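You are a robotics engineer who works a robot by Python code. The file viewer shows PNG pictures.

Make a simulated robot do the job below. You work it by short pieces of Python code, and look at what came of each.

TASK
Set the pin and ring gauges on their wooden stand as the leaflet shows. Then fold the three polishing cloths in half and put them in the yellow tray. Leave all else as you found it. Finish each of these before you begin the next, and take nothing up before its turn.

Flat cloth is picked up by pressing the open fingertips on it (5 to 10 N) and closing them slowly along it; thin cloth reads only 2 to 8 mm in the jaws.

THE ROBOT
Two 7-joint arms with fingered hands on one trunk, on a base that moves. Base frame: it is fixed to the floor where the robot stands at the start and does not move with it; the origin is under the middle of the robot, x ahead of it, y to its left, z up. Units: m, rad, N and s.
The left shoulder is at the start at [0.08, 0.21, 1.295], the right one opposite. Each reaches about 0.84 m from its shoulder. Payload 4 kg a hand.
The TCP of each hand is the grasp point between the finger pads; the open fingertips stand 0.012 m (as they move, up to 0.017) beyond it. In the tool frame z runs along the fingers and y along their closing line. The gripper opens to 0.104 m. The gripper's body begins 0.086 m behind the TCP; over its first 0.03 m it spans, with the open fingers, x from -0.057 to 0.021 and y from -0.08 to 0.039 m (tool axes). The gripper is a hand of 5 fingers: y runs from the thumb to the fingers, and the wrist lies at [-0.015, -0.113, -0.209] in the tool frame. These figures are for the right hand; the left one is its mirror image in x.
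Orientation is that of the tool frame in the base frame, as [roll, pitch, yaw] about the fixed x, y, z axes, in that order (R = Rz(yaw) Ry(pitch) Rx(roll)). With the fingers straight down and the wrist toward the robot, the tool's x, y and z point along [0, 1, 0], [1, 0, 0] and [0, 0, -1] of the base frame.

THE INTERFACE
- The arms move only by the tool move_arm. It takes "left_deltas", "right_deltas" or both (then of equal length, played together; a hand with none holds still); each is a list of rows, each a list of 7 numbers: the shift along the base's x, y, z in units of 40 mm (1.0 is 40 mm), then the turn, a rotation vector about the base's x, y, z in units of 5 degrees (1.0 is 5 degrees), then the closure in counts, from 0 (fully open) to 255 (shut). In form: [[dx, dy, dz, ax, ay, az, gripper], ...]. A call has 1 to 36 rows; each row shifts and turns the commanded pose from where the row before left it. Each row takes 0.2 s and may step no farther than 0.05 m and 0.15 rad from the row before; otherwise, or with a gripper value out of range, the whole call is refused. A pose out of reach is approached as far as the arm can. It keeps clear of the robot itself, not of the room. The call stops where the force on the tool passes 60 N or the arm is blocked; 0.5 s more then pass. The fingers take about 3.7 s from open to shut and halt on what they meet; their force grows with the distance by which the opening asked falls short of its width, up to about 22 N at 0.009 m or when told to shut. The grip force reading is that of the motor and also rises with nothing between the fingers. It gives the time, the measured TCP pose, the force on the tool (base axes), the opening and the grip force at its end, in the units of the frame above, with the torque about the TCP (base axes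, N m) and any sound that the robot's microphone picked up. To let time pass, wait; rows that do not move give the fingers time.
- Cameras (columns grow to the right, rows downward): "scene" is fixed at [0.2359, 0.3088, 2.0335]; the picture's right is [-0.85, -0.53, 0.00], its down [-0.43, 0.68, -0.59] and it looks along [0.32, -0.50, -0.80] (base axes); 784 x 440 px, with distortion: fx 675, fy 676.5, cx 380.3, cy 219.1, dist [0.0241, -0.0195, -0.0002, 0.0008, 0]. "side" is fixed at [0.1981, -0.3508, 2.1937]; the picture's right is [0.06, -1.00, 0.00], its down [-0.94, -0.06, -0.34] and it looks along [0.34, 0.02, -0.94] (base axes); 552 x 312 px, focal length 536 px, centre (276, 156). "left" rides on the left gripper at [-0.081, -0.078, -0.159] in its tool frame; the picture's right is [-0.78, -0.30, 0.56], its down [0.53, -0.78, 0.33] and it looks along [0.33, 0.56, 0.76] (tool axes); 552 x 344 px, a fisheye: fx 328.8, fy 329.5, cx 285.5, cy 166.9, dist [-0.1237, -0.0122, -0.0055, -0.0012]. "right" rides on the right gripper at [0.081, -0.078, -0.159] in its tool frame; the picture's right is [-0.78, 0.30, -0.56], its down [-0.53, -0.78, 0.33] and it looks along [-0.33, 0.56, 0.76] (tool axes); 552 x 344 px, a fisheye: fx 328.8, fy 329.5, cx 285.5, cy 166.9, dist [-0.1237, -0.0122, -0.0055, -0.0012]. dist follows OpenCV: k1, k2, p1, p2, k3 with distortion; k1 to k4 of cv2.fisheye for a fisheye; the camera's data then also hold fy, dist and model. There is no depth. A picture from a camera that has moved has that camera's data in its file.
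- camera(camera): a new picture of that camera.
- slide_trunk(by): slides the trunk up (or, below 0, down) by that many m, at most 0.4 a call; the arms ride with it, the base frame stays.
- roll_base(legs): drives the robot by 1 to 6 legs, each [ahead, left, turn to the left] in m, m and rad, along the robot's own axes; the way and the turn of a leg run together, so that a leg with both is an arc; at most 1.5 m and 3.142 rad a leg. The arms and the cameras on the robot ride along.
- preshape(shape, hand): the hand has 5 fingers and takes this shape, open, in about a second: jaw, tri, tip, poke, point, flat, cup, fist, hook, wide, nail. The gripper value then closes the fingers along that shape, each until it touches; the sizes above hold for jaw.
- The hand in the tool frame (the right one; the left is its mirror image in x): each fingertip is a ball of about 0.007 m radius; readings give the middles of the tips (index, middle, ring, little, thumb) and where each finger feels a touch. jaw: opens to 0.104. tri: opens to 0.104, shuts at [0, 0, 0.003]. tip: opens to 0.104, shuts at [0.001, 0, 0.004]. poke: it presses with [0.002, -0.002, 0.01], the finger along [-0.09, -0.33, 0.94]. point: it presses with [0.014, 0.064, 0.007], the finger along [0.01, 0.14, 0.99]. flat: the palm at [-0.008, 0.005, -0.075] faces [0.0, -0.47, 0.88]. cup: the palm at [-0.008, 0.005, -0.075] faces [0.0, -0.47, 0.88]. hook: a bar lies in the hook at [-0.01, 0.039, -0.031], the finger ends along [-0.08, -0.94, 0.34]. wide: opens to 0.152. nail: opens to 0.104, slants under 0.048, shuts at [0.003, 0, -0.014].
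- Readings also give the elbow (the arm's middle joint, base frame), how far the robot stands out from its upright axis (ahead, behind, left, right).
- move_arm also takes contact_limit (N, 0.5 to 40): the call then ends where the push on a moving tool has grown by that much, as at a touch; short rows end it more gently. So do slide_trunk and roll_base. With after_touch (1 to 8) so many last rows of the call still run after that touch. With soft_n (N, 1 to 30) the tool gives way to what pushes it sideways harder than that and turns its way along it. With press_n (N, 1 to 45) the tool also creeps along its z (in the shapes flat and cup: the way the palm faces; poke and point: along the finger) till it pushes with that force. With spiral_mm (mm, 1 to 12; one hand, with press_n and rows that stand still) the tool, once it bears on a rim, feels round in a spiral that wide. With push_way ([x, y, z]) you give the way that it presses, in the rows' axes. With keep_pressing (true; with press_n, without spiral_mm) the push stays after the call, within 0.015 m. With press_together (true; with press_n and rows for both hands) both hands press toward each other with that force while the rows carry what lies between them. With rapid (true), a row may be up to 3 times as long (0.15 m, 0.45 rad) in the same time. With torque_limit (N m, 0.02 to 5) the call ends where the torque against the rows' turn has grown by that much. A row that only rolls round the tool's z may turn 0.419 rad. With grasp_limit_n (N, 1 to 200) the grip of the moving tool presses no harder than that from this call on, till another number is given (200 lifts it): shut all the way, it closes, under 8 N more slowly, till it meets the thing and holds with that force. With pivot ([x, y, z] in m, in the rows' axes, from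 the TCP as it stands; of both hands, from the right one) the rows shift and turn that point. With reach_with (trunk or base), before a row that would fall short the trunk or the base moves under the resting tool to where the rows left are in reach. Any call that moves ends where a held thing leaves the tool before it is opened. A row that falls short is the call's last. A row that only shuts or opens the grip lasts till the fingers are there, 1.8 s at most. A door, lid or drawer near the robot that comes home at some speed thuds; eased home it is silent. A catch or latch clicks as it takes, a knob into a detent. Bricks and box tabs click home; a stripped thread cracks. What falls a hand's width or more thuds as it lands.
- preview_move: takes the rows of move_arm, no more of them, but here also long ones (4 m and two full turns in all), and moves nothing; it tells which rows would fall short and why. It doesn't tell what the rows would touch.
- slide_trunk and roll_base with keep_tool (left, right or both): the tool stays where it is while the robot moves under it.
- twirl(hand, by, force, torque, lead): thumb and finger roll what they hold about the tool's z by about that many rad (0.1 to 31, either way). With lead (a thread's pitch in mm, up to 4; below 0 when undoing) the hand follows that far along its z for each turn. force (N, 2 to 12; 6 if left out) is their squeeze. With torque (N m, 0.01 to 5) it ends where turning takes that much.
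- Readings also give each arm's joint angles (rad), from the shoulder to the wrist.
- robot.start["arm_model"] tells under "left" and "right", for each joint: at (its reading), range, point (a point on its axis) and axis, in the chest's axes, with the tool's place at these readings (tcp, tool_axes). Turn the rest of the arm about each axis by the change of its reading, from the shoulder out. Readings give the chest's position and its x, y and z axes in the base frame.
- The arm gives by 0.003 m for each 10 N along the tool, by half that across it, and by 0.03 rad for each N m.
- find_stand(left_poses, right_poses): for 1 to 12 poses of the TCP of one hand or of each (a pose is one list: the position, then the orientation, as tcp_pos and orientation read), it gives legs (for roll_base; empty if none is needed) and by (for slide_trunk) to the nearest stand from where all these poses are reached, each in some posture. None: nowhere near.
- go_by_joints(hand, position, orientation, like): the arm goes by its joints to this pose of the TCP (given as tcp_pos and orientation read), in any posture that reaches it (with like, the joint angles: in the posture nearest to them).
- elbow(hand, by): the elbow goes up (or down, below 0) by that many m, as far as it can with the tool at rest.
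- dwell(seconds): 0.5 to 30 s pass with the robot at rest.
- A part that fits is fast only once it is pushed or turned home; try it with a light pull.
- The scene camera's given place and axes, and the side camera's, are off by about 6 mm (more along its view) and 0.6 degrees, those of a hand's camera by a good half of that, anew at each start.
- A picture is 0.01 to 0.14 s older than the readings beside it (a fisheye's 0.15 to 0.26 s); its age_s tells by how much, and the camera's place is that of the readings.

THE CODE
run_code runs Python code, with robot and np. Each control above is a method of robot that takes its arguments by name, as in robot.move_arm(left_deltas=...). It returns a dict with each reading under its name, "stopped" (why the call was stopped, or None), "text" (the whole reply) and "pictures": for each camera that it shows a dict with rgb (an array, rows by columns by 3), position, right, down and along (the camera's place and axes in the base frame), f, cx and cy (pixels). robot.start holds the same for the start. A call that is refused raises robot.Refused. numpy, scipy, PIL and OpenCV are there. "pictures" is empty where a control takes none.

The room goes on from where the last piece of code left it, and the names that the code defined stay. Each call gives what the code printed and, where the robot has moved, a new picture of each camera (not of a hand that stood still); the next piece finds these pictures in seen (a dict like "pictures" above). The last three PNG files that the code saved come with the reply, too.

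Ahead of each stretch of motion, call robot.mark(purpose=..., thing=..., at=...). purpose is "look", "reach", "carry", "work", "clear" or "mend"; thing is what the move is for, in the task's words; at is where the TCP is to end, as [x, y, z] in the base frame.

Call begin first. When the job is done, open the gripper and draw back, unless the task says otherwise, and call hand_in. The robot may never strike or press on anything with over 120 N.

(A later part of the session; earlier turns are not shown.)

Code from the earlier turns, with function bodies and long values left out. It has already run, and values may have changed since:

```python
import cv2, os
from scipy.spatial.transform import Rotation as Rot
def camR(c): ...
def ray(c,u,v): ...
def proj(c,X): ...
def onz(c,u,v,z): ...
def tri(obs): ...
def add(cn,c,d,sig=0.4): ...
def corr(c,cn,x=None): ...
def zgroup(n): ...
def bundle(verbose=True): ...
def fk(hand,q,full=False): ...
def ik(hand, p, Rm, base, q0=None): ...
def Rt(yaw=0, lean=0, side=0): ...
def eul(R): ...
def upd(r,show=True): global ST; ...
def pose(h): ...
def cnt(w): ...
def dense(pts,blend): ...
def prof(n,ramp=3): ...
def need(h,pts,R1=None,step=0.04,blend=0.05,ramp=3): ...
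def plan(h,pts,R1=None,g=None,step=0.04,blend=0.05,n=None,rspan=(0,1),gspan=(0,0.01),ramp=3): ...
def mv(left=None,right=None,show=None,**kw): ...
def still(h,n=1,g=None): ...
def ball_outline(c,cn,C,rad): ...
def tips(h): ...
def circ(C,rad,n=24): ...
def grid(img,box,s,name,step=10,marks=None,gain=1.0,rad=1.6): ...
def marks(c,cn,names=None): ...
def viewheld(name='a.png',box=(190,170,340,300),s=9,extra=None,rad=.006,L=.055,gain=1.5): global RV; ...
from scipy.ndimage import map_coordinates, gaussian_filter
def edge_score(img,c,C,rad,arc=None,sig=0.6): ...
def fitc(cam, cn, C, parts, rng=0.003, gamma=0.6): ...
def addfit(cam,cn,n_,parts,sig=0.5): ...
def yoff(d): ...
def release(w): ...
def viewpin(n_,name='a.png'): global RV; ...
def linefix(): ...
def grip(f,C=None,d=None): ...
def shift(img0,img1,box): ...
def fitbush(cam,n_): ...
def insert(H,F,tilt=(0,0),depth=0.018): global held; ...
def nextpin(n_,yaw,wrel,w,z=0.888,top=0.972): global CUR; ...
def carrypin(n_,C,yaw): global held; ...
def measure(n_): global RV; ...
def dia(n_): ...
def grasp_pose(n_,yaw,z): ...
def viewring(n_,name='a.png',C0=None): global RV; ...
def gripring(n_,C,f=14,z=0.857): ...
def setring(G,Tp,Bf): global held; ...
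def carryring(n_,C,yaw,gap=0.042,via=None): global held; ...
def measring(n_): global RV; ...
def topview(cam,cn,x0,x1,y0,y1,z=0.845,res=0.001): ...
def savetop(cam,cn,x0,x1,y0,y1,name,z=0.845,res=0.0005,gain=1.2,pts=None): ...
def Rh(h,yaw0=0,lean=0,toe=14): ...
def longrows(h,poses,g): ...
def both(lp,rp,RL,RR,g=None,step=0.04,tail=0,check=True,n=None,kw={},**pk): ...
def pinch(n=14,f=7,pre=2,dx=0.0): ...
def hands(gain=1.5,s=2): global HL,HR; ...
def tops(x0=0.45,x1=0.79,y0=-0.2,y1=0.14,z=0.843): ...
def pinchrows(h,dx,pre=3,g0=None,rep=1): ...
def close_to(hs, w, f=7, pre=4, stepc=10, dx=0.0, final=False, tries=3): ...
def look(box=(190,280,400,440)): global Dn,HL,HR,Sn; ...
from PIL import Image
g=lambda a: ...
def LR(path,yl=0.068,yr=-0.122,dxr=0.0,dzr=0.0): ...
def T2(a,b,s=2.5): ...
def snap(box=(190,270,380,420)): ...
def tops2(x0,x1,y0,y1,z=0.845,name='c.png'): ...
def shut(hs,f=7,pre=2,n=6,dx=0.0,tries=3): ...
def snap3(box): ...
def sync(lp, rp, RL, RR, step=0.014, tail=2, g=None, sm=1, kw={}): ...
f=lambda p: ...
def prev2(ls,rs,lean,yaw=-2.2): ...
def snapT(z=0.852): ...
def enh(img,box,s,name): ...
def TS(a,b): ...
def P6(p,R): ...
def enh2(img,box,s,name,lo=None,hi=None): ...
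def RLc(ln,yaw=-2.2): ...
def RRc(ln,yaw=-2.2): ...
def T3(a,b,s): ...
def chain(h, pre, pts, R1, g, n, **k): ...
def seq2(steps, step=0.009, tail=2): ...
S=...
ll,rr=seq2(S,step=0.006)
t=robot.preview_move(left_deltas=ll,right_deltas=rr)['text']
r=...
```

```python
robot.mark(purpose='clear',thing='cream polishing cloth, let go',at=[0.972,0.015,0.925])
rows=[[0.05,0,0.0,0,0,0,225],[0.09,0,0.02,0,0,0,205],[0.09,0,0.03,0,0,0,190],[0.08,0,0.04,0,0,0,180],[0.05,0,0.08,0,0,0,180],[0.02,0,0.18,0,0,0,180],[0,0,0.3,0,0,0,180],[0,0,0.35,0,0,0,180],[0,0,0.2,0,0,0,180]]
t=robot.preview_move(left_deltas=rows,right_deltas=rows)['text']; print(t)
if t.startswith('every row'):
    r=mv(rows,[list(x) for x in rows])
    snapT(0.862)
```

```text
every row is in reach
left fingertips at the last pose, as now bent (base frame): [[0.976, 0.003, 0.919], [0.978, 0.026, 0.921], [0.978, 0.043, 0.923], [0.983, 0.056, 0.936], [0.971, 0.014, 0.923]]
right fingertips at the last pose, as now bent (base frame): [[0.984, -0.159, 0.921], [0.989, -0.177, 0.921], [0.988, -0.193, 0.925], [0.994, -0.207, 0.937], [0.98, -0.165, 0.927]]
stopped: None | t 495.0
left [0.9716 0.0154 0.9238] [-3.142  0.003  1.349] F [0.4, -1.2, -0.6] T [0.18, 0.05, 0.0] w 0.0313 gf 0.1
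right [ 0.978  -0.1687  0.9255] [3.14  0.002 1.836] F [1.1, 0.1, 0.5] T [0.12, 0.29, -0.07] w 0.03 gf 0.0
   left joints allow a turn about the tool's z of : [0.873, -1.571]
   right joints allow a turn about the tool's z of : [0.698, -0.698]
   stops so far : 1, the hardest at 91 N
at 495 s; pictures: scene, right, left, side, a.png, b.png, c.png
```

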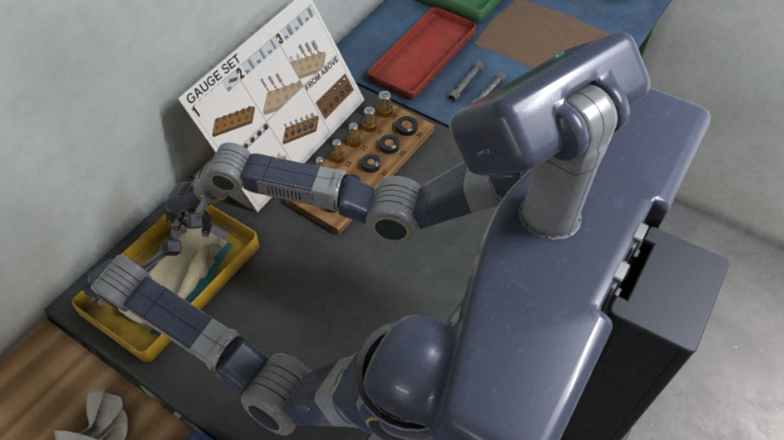

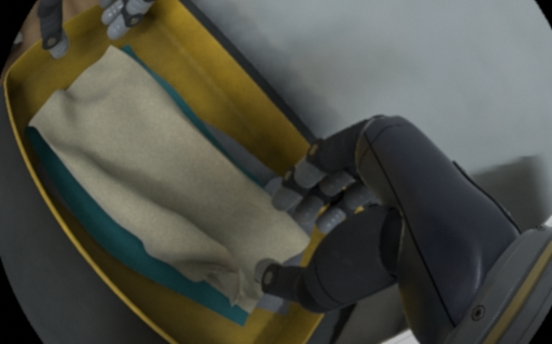

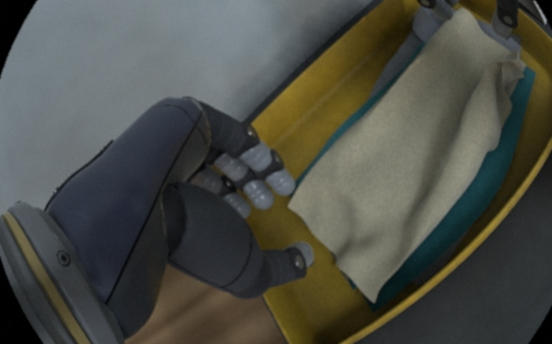

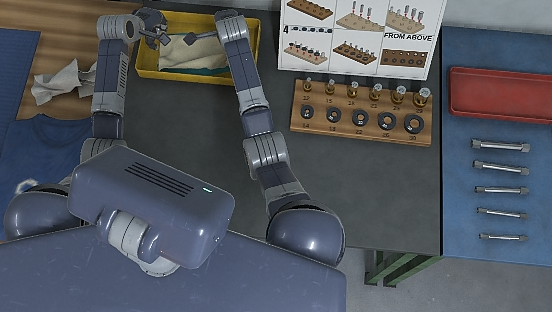

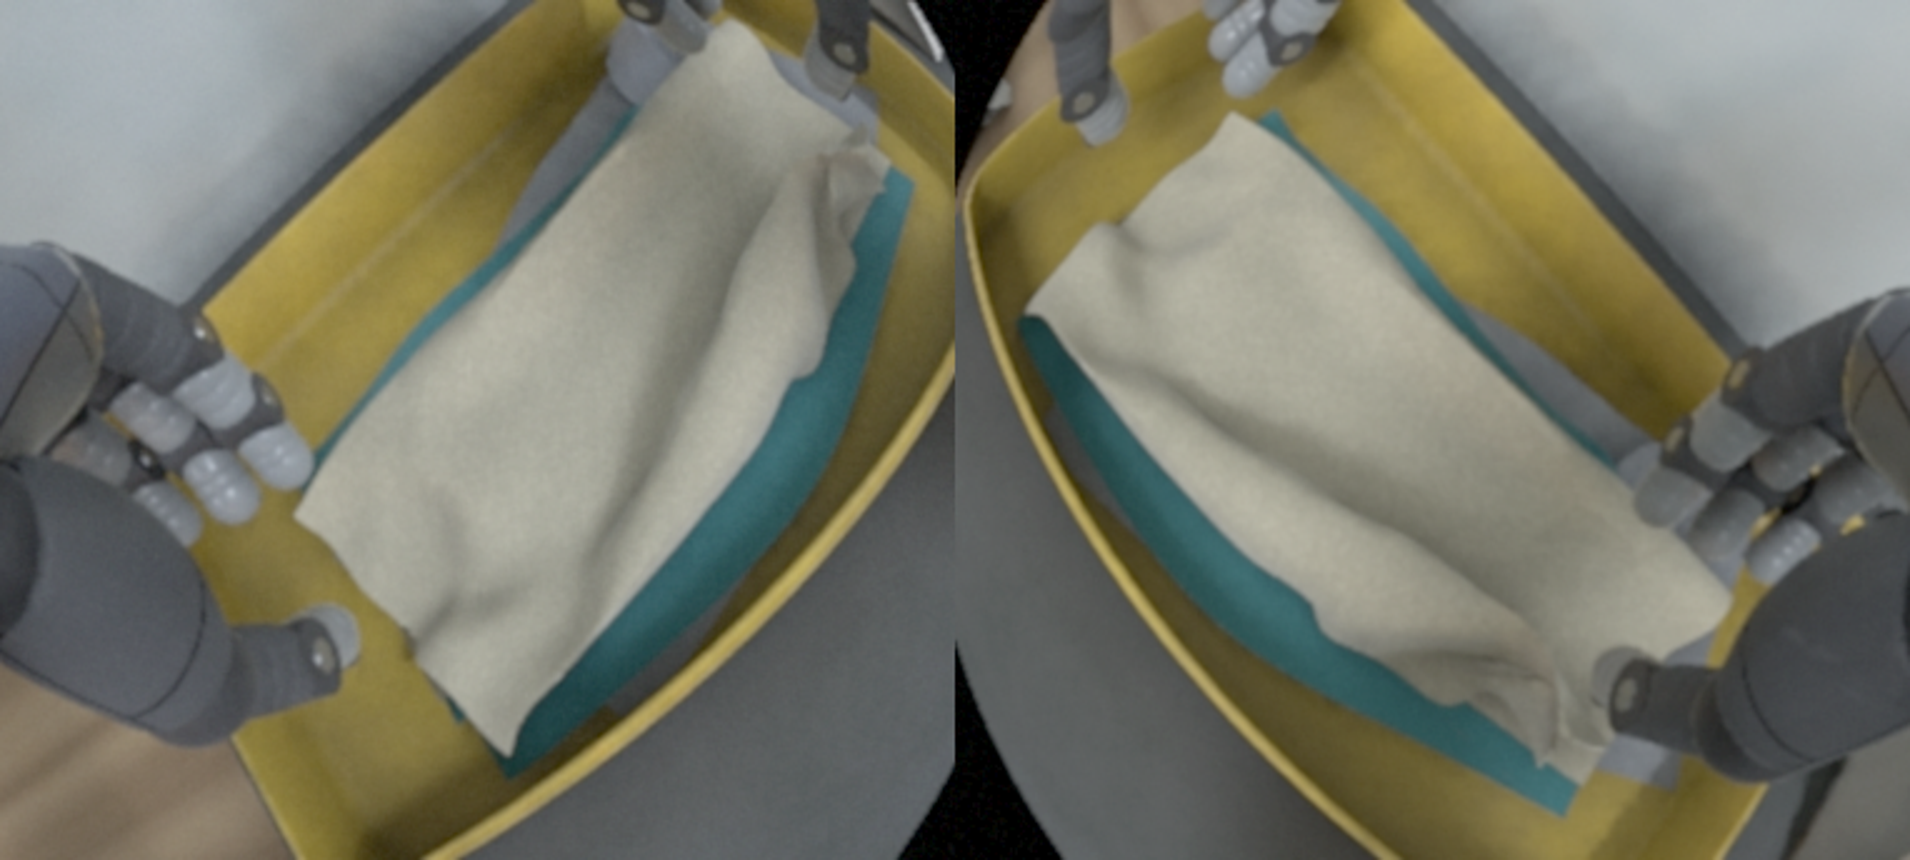

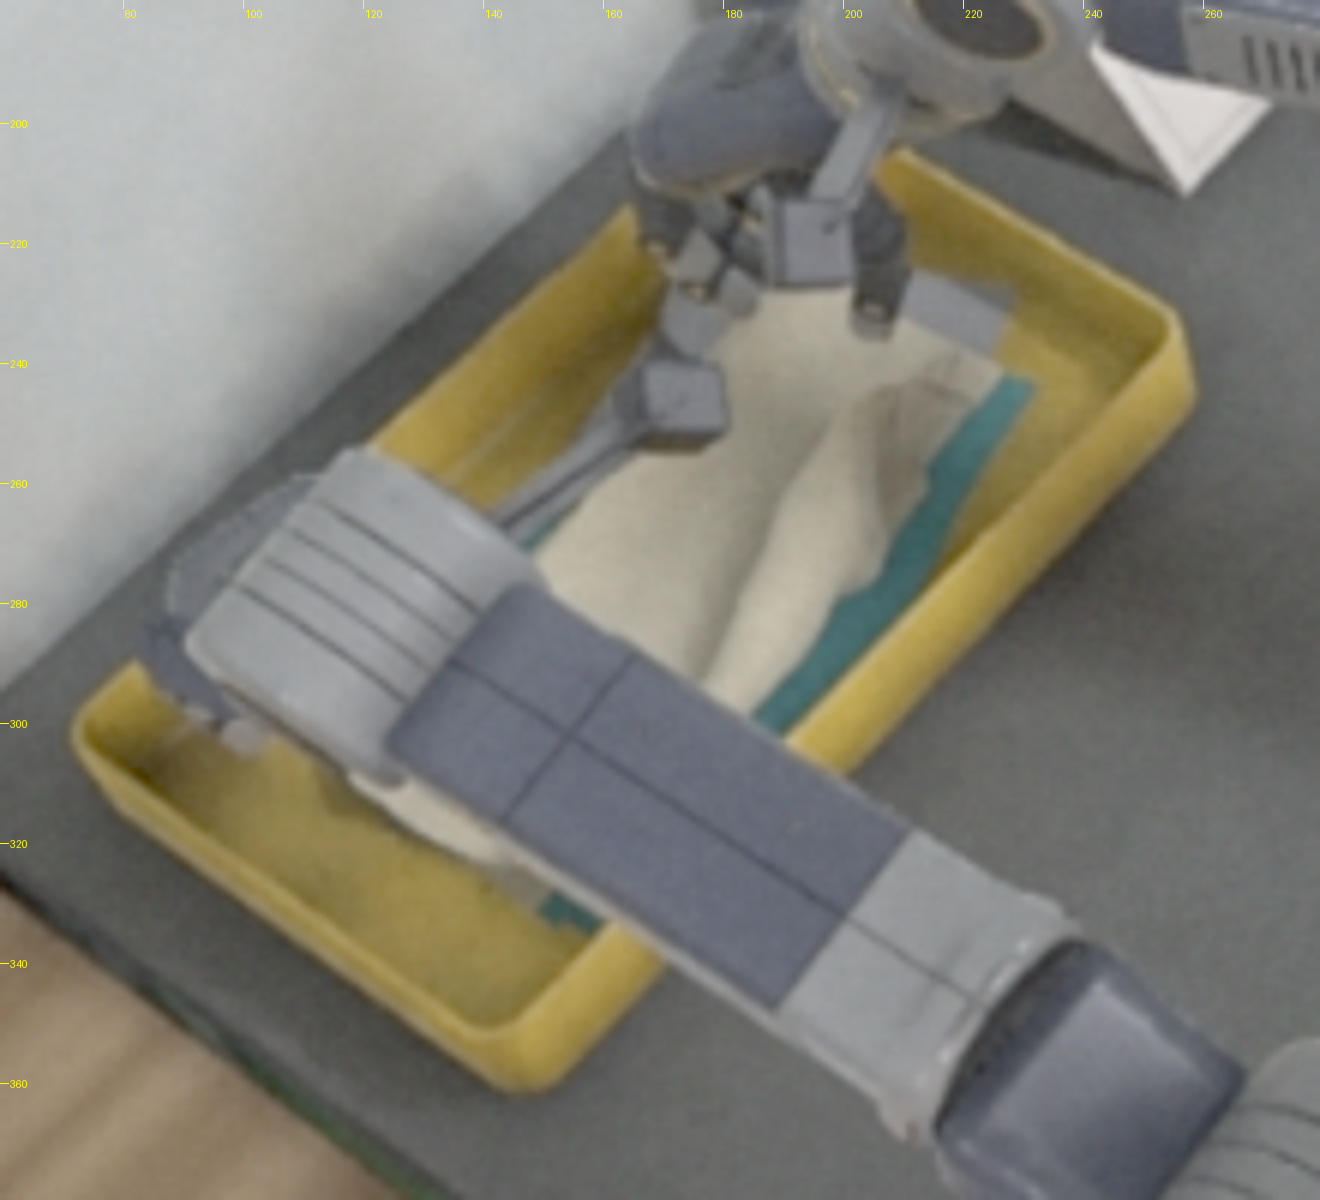

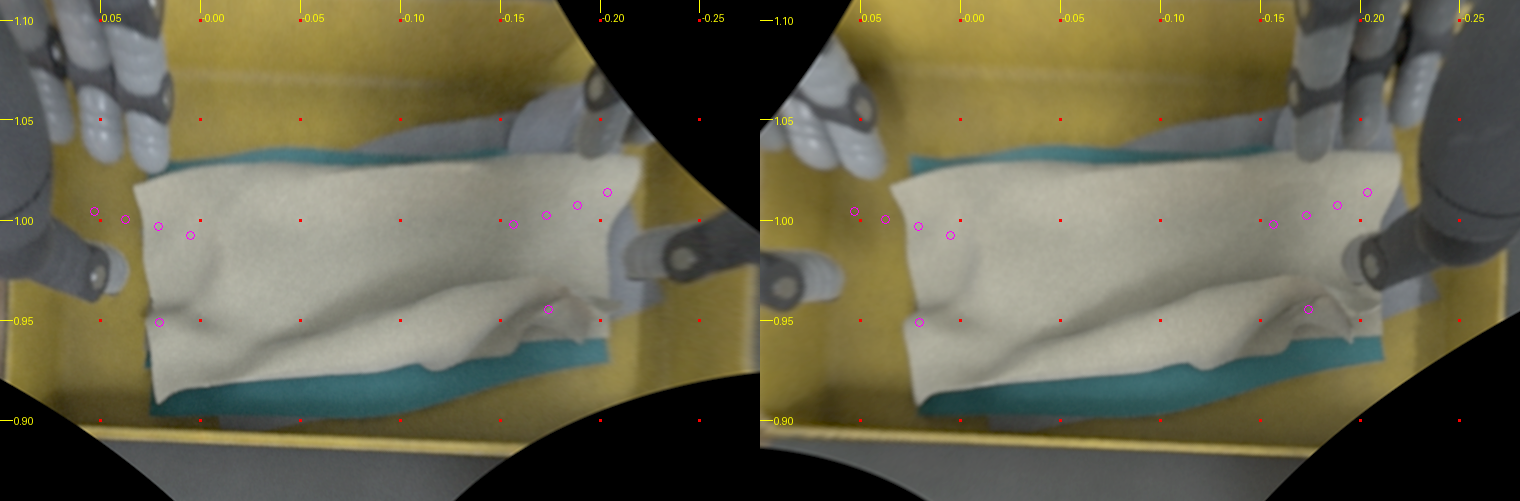

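```python
def avg(cam,n=6):
    ims=[robot.camera(camera=cam)['pictures'][cam] for _ in range(n)]
    p=dict(ims[0]); p['rgb']=np.mean([i['rgb'].astype(float) for i in ims],0); return p
AL=avg('left'); AR=avg('right'); AS=avg('scene')
def show(p,box,s,name,lo=None,hi=None):
    x0,y0,x1,y1=box; a=p['rgb'][y0:y1,x0:x1]
    lo=np.percentile(a,2) if lo is None else lo; hi=np.percentile(a,99.7) if hi is None else hi
    a=np.clip((a-lo)/(hi-lo),0,1)*255
    Image.fromarray(a.astype(np.uint8)).resize(((x1-x0)*s,(y1-y0)*s),Image.BICUBIC).save(name)
show(AL,(270,0,552,320),4,'a.png',lo=50); show(AR,(10,30,330,335),4,'b.png',lo=50); show(AS,(110,215,250,345),8,'c.png',lo=50)
```

```text
at 495 s; pictures: a.png, b.png, c.png
```

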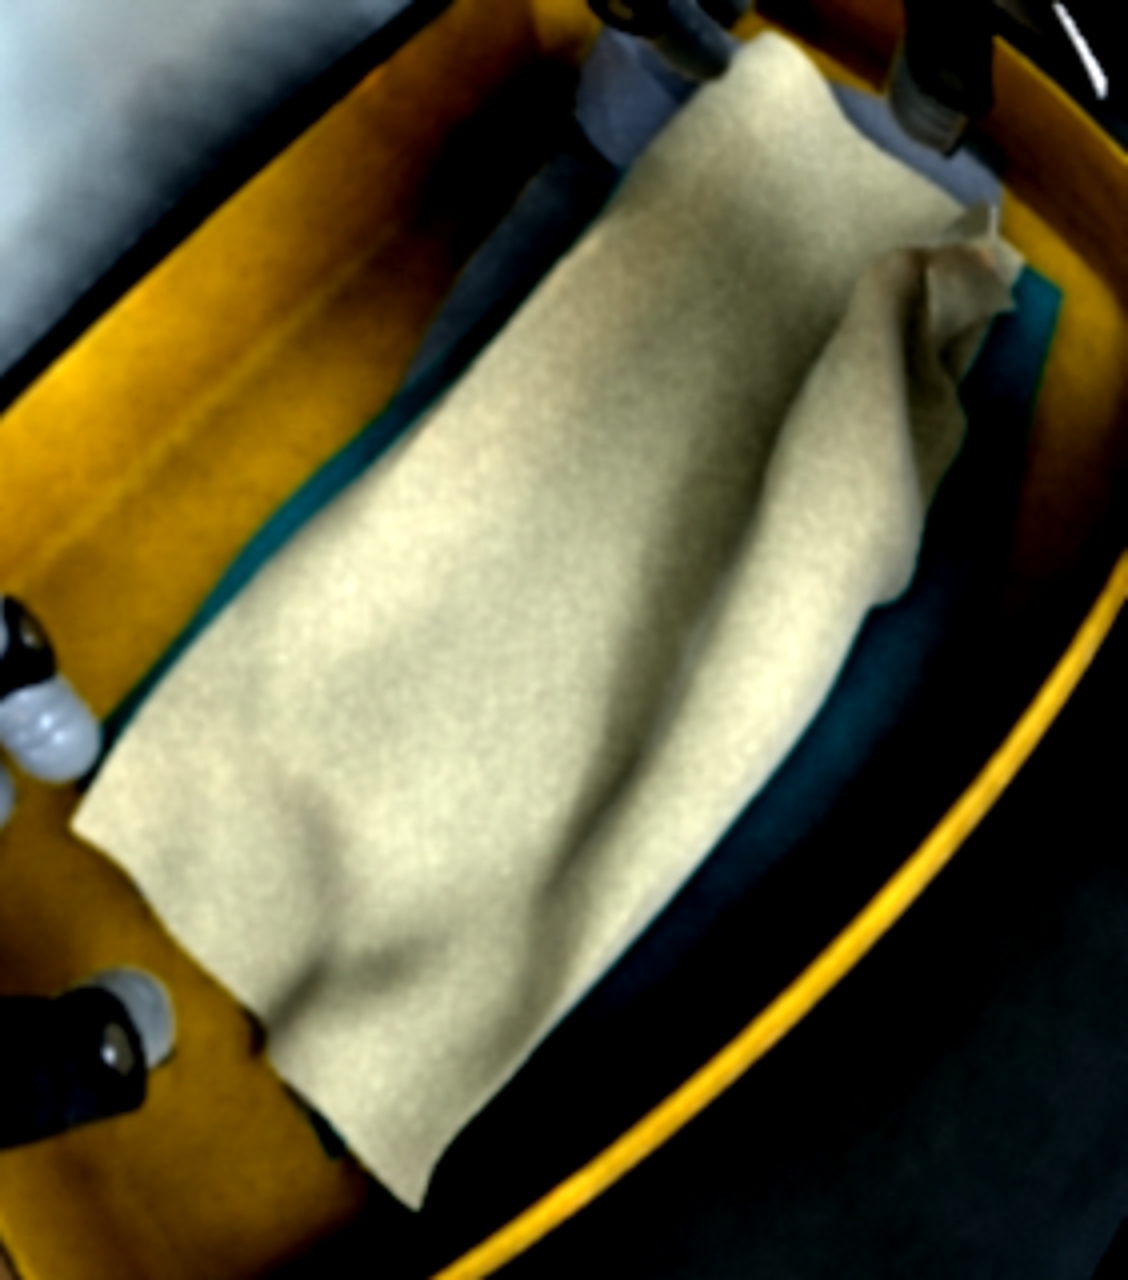

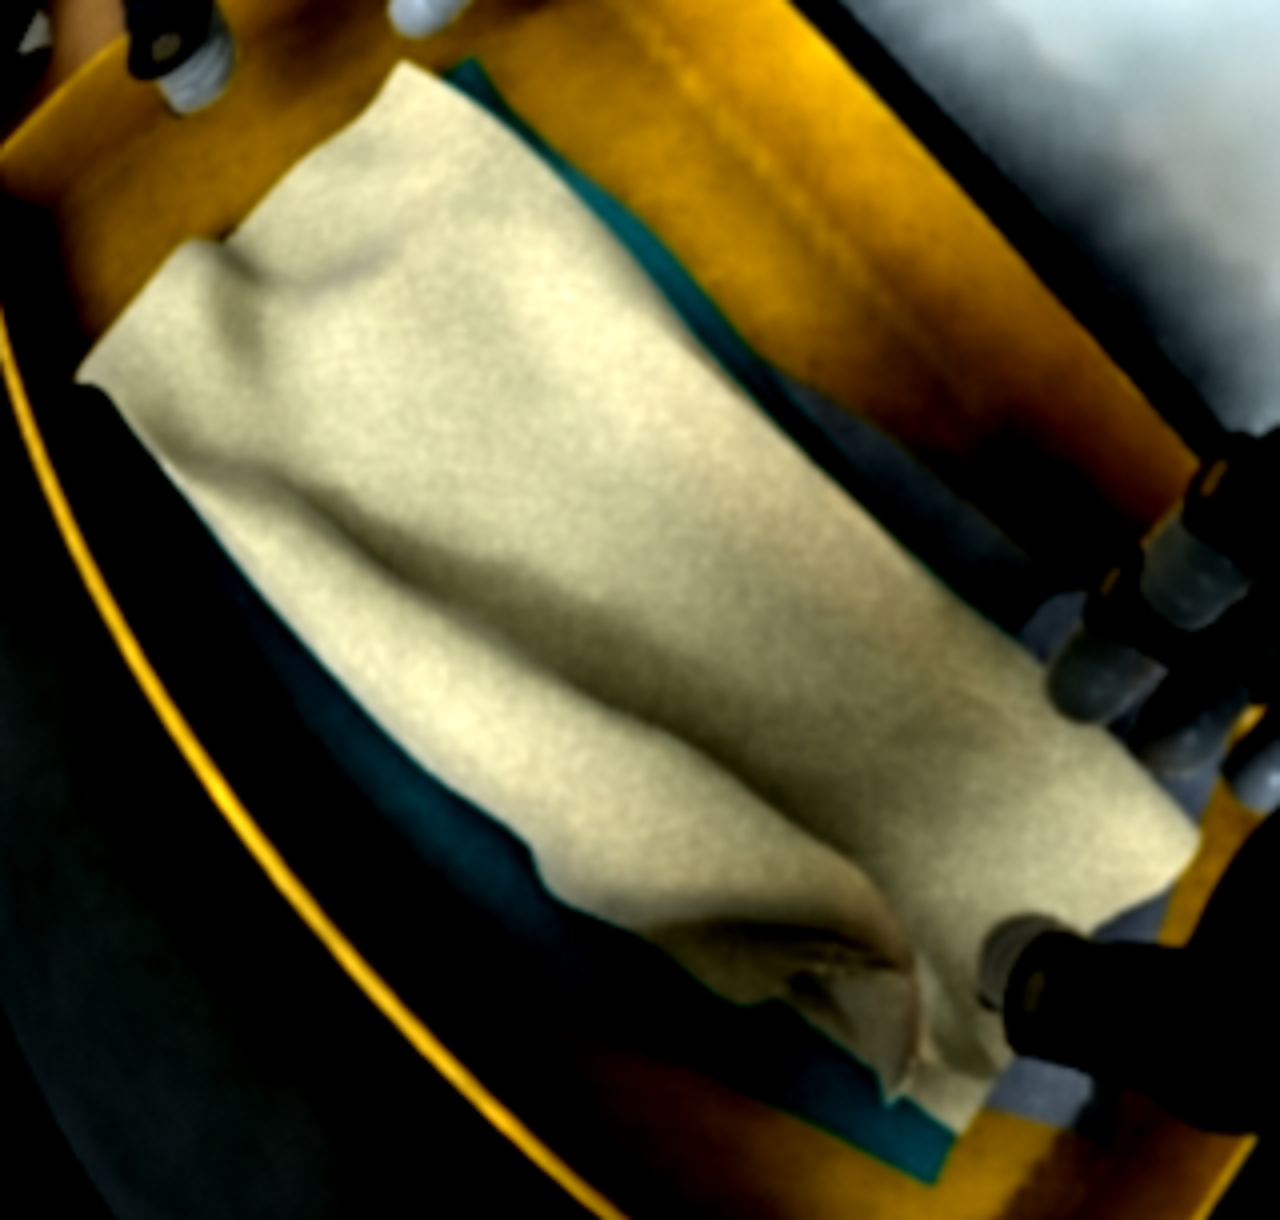

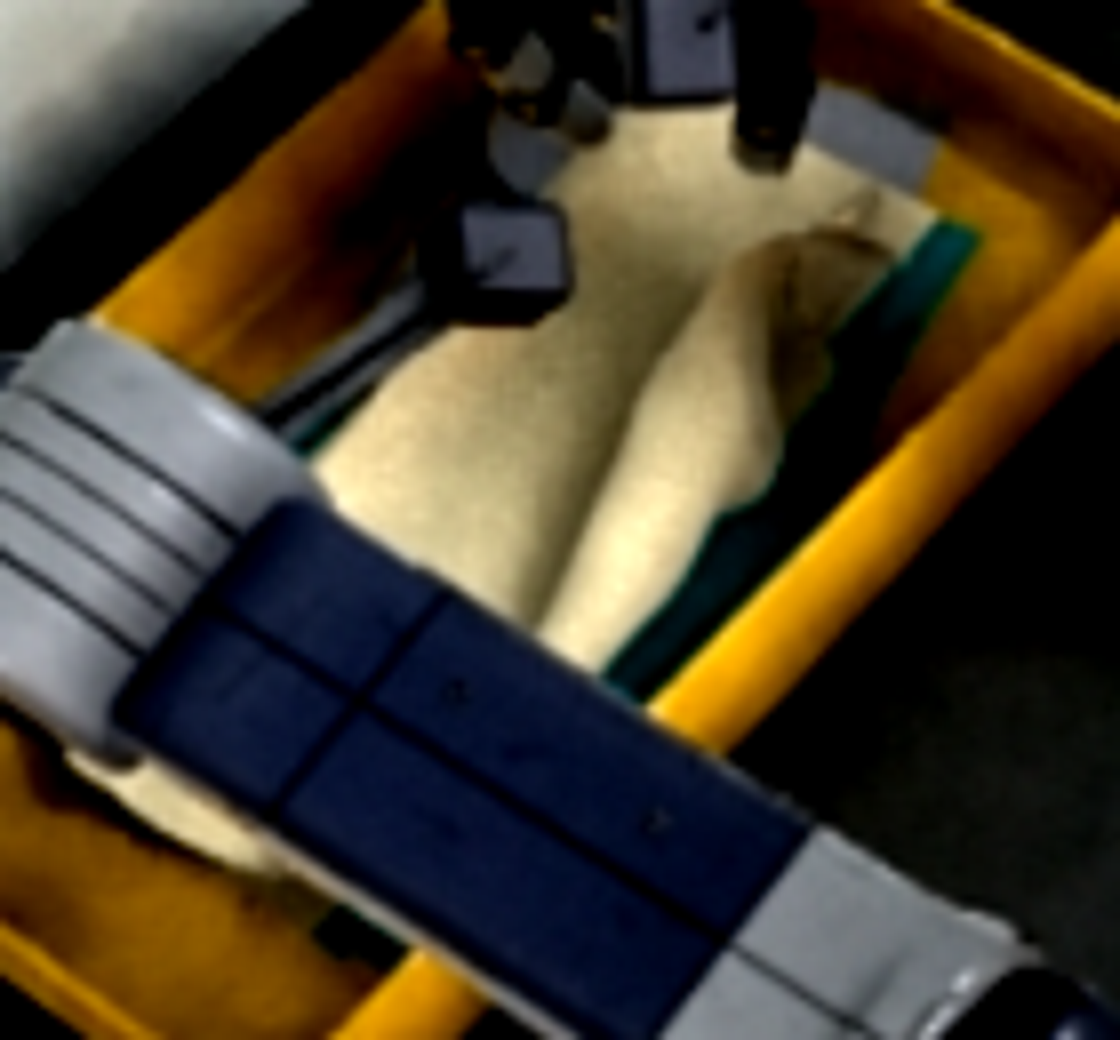

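```python
AL=avg('left',24); AR=avg('right',24)
cL=corr(AL,'left'); cR=corr(AR,'right')
def hp(a):
    a=a.mean(2).astype(np.float32); return cv2.GaussianBlur(a,(0,0),0.6)-cv2.GaussianBlur(a,(0,0),2.0)
def sweep(A,B,cA,cB,xs,ys,zs,win=9,dx=0):
    X,Y=np.meshgrid(xs,ys,indexing='ij'); a=hp(A['rgb']); b=hp(B['rgb']); C=[]
    for z in zs:
        P=np.c_[X.ravel(),Y.ravel(),np.full(X.size,z)]
        ua=proj(cA,P); ub=proj(cB,P+[dx,0,0])
        ia=map_coordinates(a,[ua[:,1],ua[:,0]],order=1).reshape(X.shape); ib=map_coordinates(b,[ub[:,1],ub[:,0]],order=1).reshape(X.shape)
        ia=np.clip(ia,-2,2); ib=np.clip(ib,-2,2)
        G=lambda m:gaussian_filter(m,win)
        C.append(G(ia*ib)/np.sqrt(G(ia*ia)*G(ib*ib)+1e-9))
    return np.array(C)
xs=np.arange(1.06,0.895,-0.0007); ys=np.arange(0.05,-0.23,-0.0007); zs=np.arange(0.835,0.90,0.001)
for dx in (-0.002,-0.001,0,0.001,0.002):
    C=sweep(AL,AR,cL,cR,xs,ys,zs,win=9,dx=dx); print(dx,C.max(0)[60:170,60:340].mean())
# corners on the tray floor for the bias
fl=lambda p:(270+(p[0]+.5)/4-.5,(p[1]+.5)/4-.5); fr=lambda p:(10+(p[0]+.5)/4-.5,30+(p[1]+.5)/4-.5)
print('teal near right',tri([(cL,*fl((1062,290))),(cR,*fr((935,1186)))]))
print('cream low right',tri([(cL,*fl((1025,262))),(cR,*fr((958,1138)))]))
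print('cream top right',tri([(cL,*fl((1017,308))),(cR,*fr((890,1105)))]))
print('cream top left',tri([(cL,*fl((417,1210))),(cR,*fr((76,380)))]))
print('cream fold left',tri([(cL,*fl((70,825))),(cR,*fr((403,58)))]))
print('cream fold right',tri([(cL,*fl((778,30))),(cR,*fr((1200,845)))]))
print('cream notch',tri([(cL,*fl((873,608))),(cR,*fr((532,848)))]))
print('ridge end',tri([(cL,*fl((922,255))),(cR,*fr((912,968)))]))
print('teal near left',TS((510,778),(1018,322)))
```

```text
-0.002 0.2737356
-0.001 0.5052451
0 0.75074154
0.001 0.68852144
0.002 0.5036779
teal near right (array([ 0.9363, -0.2239,  0.8363]), array([0.01, 0.02]))
cream low right (array([ 0.9486, -0.2212,  0.8376]), array([0.16, 0.18]))
cream top right (array([ 0.943 , -0.2016,  0.8442]), array([0.13, 0.15]))
cream top left (array([0.9087, 0.0219, 0.8586]), array([0.33, 0.32]))
cream fold left (array([1.0137, 0.0316, 0.8671]), array([0.23, 0.25]))
cream fold right (array([ 1.025 , -0.2161,  0.8687]), array([0.99, 1.09]))
cream notch (array([ 0.9317, -0.1146,  0.8468]), array([0.38, 0.41]))
ridge end (array([ 0.9622, -0.1809,  0.8653]), array([0.24, 0.26]))
teal near left (array([0.905 , 0.0301, 0.8447]), array([0.19, 0.18]))
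at 495 s; pictures: none, as the robot has not moved
```

```python
xs=np.arange(1.085,0.84,-0.0007); ys=np.arange(0.075,-0.25,-0.0007); zs=np.arange(0.822,0.90,0.001)
C=sweep(AL,AR,cL,cR,xs,ys,zs,win=7,dx=0.0003)
Z=zs[C.argmax(0)]; Q=C.max(0)
img=cv2.applyColorMap(np.clip((Z-0.83)/0.06*255,0,255).astype(np.uint8),cv2.COLORMAP_TURBO)[:,:,::-1].copy(); img[Q<0.45]=0
im=Image.fromarray(img).resize((img.shape[1]*3,img.shape[0]*3),Image.NEAREST)
from PIL import ImageDraw
d=ImageDraw.Draw(im)
for x in np.arange(0.85,1.081,0.025): 
    v=(xs[0]-x)/0.0007*3; d.line([(0,v),(15,v)],fill='white'); d.text((18,v-5),'%.3f'%x,fill='white')
for y in np.arange(-0.25,0.06,0.05):
    u=(ys[0]-y)/0.0007*3; d.line([(u,0),(u,15)],fill='white'); d.text((u-10,18),'%.2f'%y,fill='white')
im.save('a.png')
yy=[0.05,0.02,0.005,-0.02,-0.05,-0.08,-0.11,-0.14,-0.16,-0.18,-0.2,-0.225]
print('      ',' '.join('%6.3f'%y for y in yy))
for x in np.arange(1.06,0.845,-0.0075):
    i=np.argmin(abs(xs-x)); print('%.3f '%x,' '.join(('%6.0f'%(Z[i,j]*1000) if Q[i,j]>0.45 else '     -') for j in [np.argmin(abs(ys-y)) for y in yy]))
```

```text
0.050  0.020  0.005 -0.020 -0.050 -0.080 -0.110 -0.140 -0.160 -0.180 -0.200 -0.225
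1.060       -    822    828    870    864    822    848    851    822      -    834    822
1.052       -    822    839    834    842    842    853    855    828      -    837    827
1.045       -    828    846    845    848    845    850    855    837      -    842    833
1.037       -    836    854    859    856    849    854    857    853    874    847      -
1.030     874    844    860    863    862    857    859    864    859      -    863      -
1.022     877    855    863    865    865    864    864    870    865      -    865      -
1.015       -    861    864    865    866    864    863    870    866    866    862      -
1.007       -    857    862    865    862    884    856    862    860    857    851      -
1.000       -    855    860    865    859    852    853    854    857    853      -      -
0.992       -    854    858    865    858    850    851    852    822    848      -      -
0.985       -    853    855    865    858    849    849    848    825    848      -      -
0.977       -    852    854    865    857    849    848    847    838      -      -      -
0.970       -    851    853    864    857    848    850    859    865      -    878      -
0.962       -    850    855    861    856    848    867    877    870    870      -      -
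0.955       -    853    856    859    855    852    874    876    853    845    822    840
0.947       -    863    863    858    856    875    876    875    852    845    846    840
0.940       -    866    866    859    869    875    875    846    843    845    847    838
0.932       -    864    865    861    873    875    849    840    843    843    831    837
0.925     851    863    864    865    874    872    848    843    843    822    837    836
0.917     848    862    866    865    874    872    843    822    839    840    839      -
0.910     850    862    866    865    889    886    840    822    840    840    837      -
0.902     864    863    866    864    859    861    842    860      -      -    835      -
0.895     870    879    882    886    876    887    874    886      -      -      -      -
0.887     854    872    867    865    867    880    886    886      -      -      -      -
0.880       -    871    868    865    860    860    858    858    832      -      -      -
0.872       -    898    838    873    866    861    857    855    829      -      -      -
0.865       -    836    839    839    839    839    836    848    829      -      -      -
0.857       -      -    838      -    839    837    838      -      -      -      -      -
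0.850       -      -    864    837    838    836    838      -      -      -      -      -
at 495 s; pictures: a.png
```

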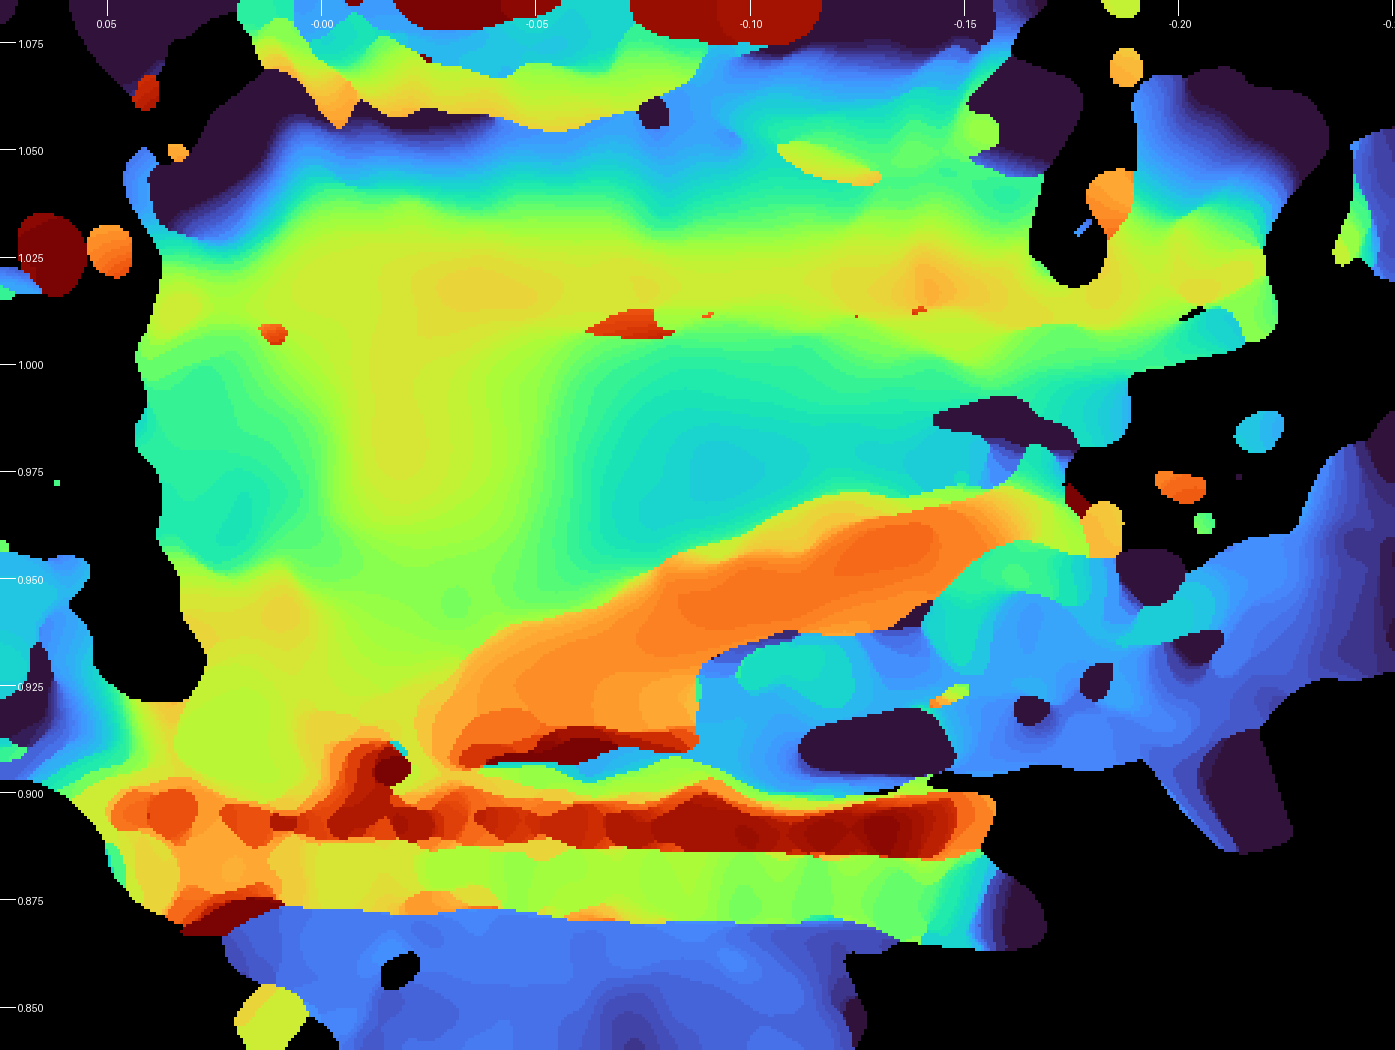

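```python
print(pose('left')[0],pose('right')[0],cnt(0.018))
G=cnt(0.019)
lp=[[0.966,0.009,0.895],[0.964,0.007,0.869]]; rp=[[0.970,-0.172,0.895],[0.968,-0.174,0.867]]
RL=Rh('left',0,3); RR=Rh('right',0,3.5)
# is the end of the stroke in reach?
ll=[[*((np.array([0.995,0.007,0.860])-pose('left')[0])/0.04),*(Rot.from_matrix(RL@pose('left')[1].T).as_rotvec()/np.radians(5)),G]]
rr=[[*((np.array([0.990,-0.171,0.858])-pose('right')[0])/0.04),*(Rot.from_matrix(RR@pose('right')[1].T).as_rotvec()/np.radians(5)),G]]
print(robot.preview_move(left_deltas=ll,right_deltas=rr)['text'])
```

```text
[0.9716 0.0154 0.9238] [ 0.978  -0.1687  0.9255] 210.8653846153846
every row is in reach
left fingertips at the last pose, as now bent (base frame): [[1.016, -0.005, 0.857], [1.021, 0.012, 0.857], [1.025, 0.028, 0.861], [1.028, 0.043, 0.874], [0.973, 0.012, 0.856]]
right fingertips at the last pose, as now bent (base frame): [[1.01, -0.159, 0.855], [1.014, -0.176, 0.855], [1.019, -0.191, 0.859], [1.024, -0.206, 0.871], [0.967, -0.176, 0.853]]
at 495 s; pictures: scene, side
```

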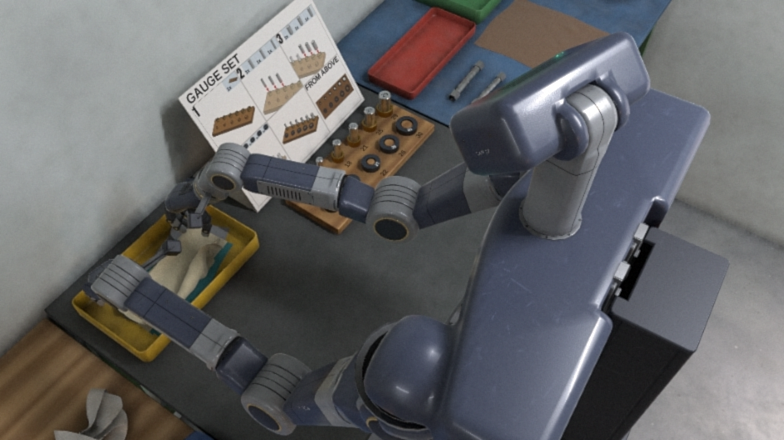

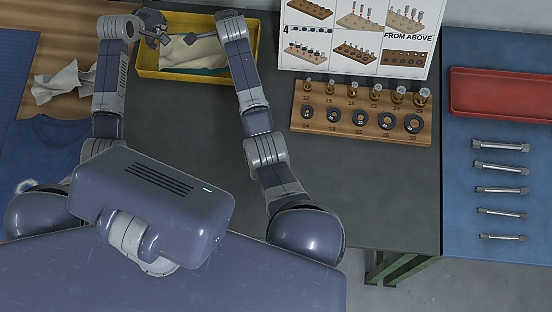

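```python
robot.mark(purpose='reach',thing='cream polishing cloth, top layer to smooth',at=[0.968,-0.174,0.865])
lp=[[0.966,0.009,0.895],[0.964,0.007,0.867]]; rp=[[0.970,-0.172,0.895],[0.968,-0.174,0.865]]
r=sync(lp,rp,RL,RR,step=0.012,tail=2,g=G)
print(tips('left')); print(tips('right'))
snapT(0.855)
```

```text
stopped: None | t 497.3
left [0.9641 0.0066 0.8664] [ 3.096 -0.017  1.326] F [0.0, -1.1, -0.2] T [0.22, 0.05, 0.09] w 0.0194 gf 0.0
right [ 0.968  -0.1735  0.8646] [3.087 0.007 1.813] F [0.2, 0.6, 0.9] T [-0.06, 0.13, 0.03] w 0.019 gf 0.2
   left_mean force : [0.08, -1.05, -0.32]
   right_mean force : [0.17, 0.42, 1.01]
   left joints allow a turn about the tool's z of : [0.873, -1.571]
   right joints allow a turn about the tool's z of : [0.698, -0.698]
   stops so far : 1, the hardest at 91 N
[[ 0.9793 -0.0031  0.8629]
 [ 0.9825  0.0133  0.8633]
 [ 0.9869  0.029   0.8673]
 [ 0.9921  0.0432  0.8806]
 [ 0.9464  0.0114  0.8625]]
[[ 0.9819 -0.1639  0.8616]
 [ 0.9874 -0.1798  0.8614]
 [ 0.9904 -0.1954  0.8657]
 [ 0.9967 -0.2108  0.8783]
 [ 0.9512 -0.1767  0.8614]]
at 497 s; pictures: scene, right, left, side, a.png, b.png, c.png
```

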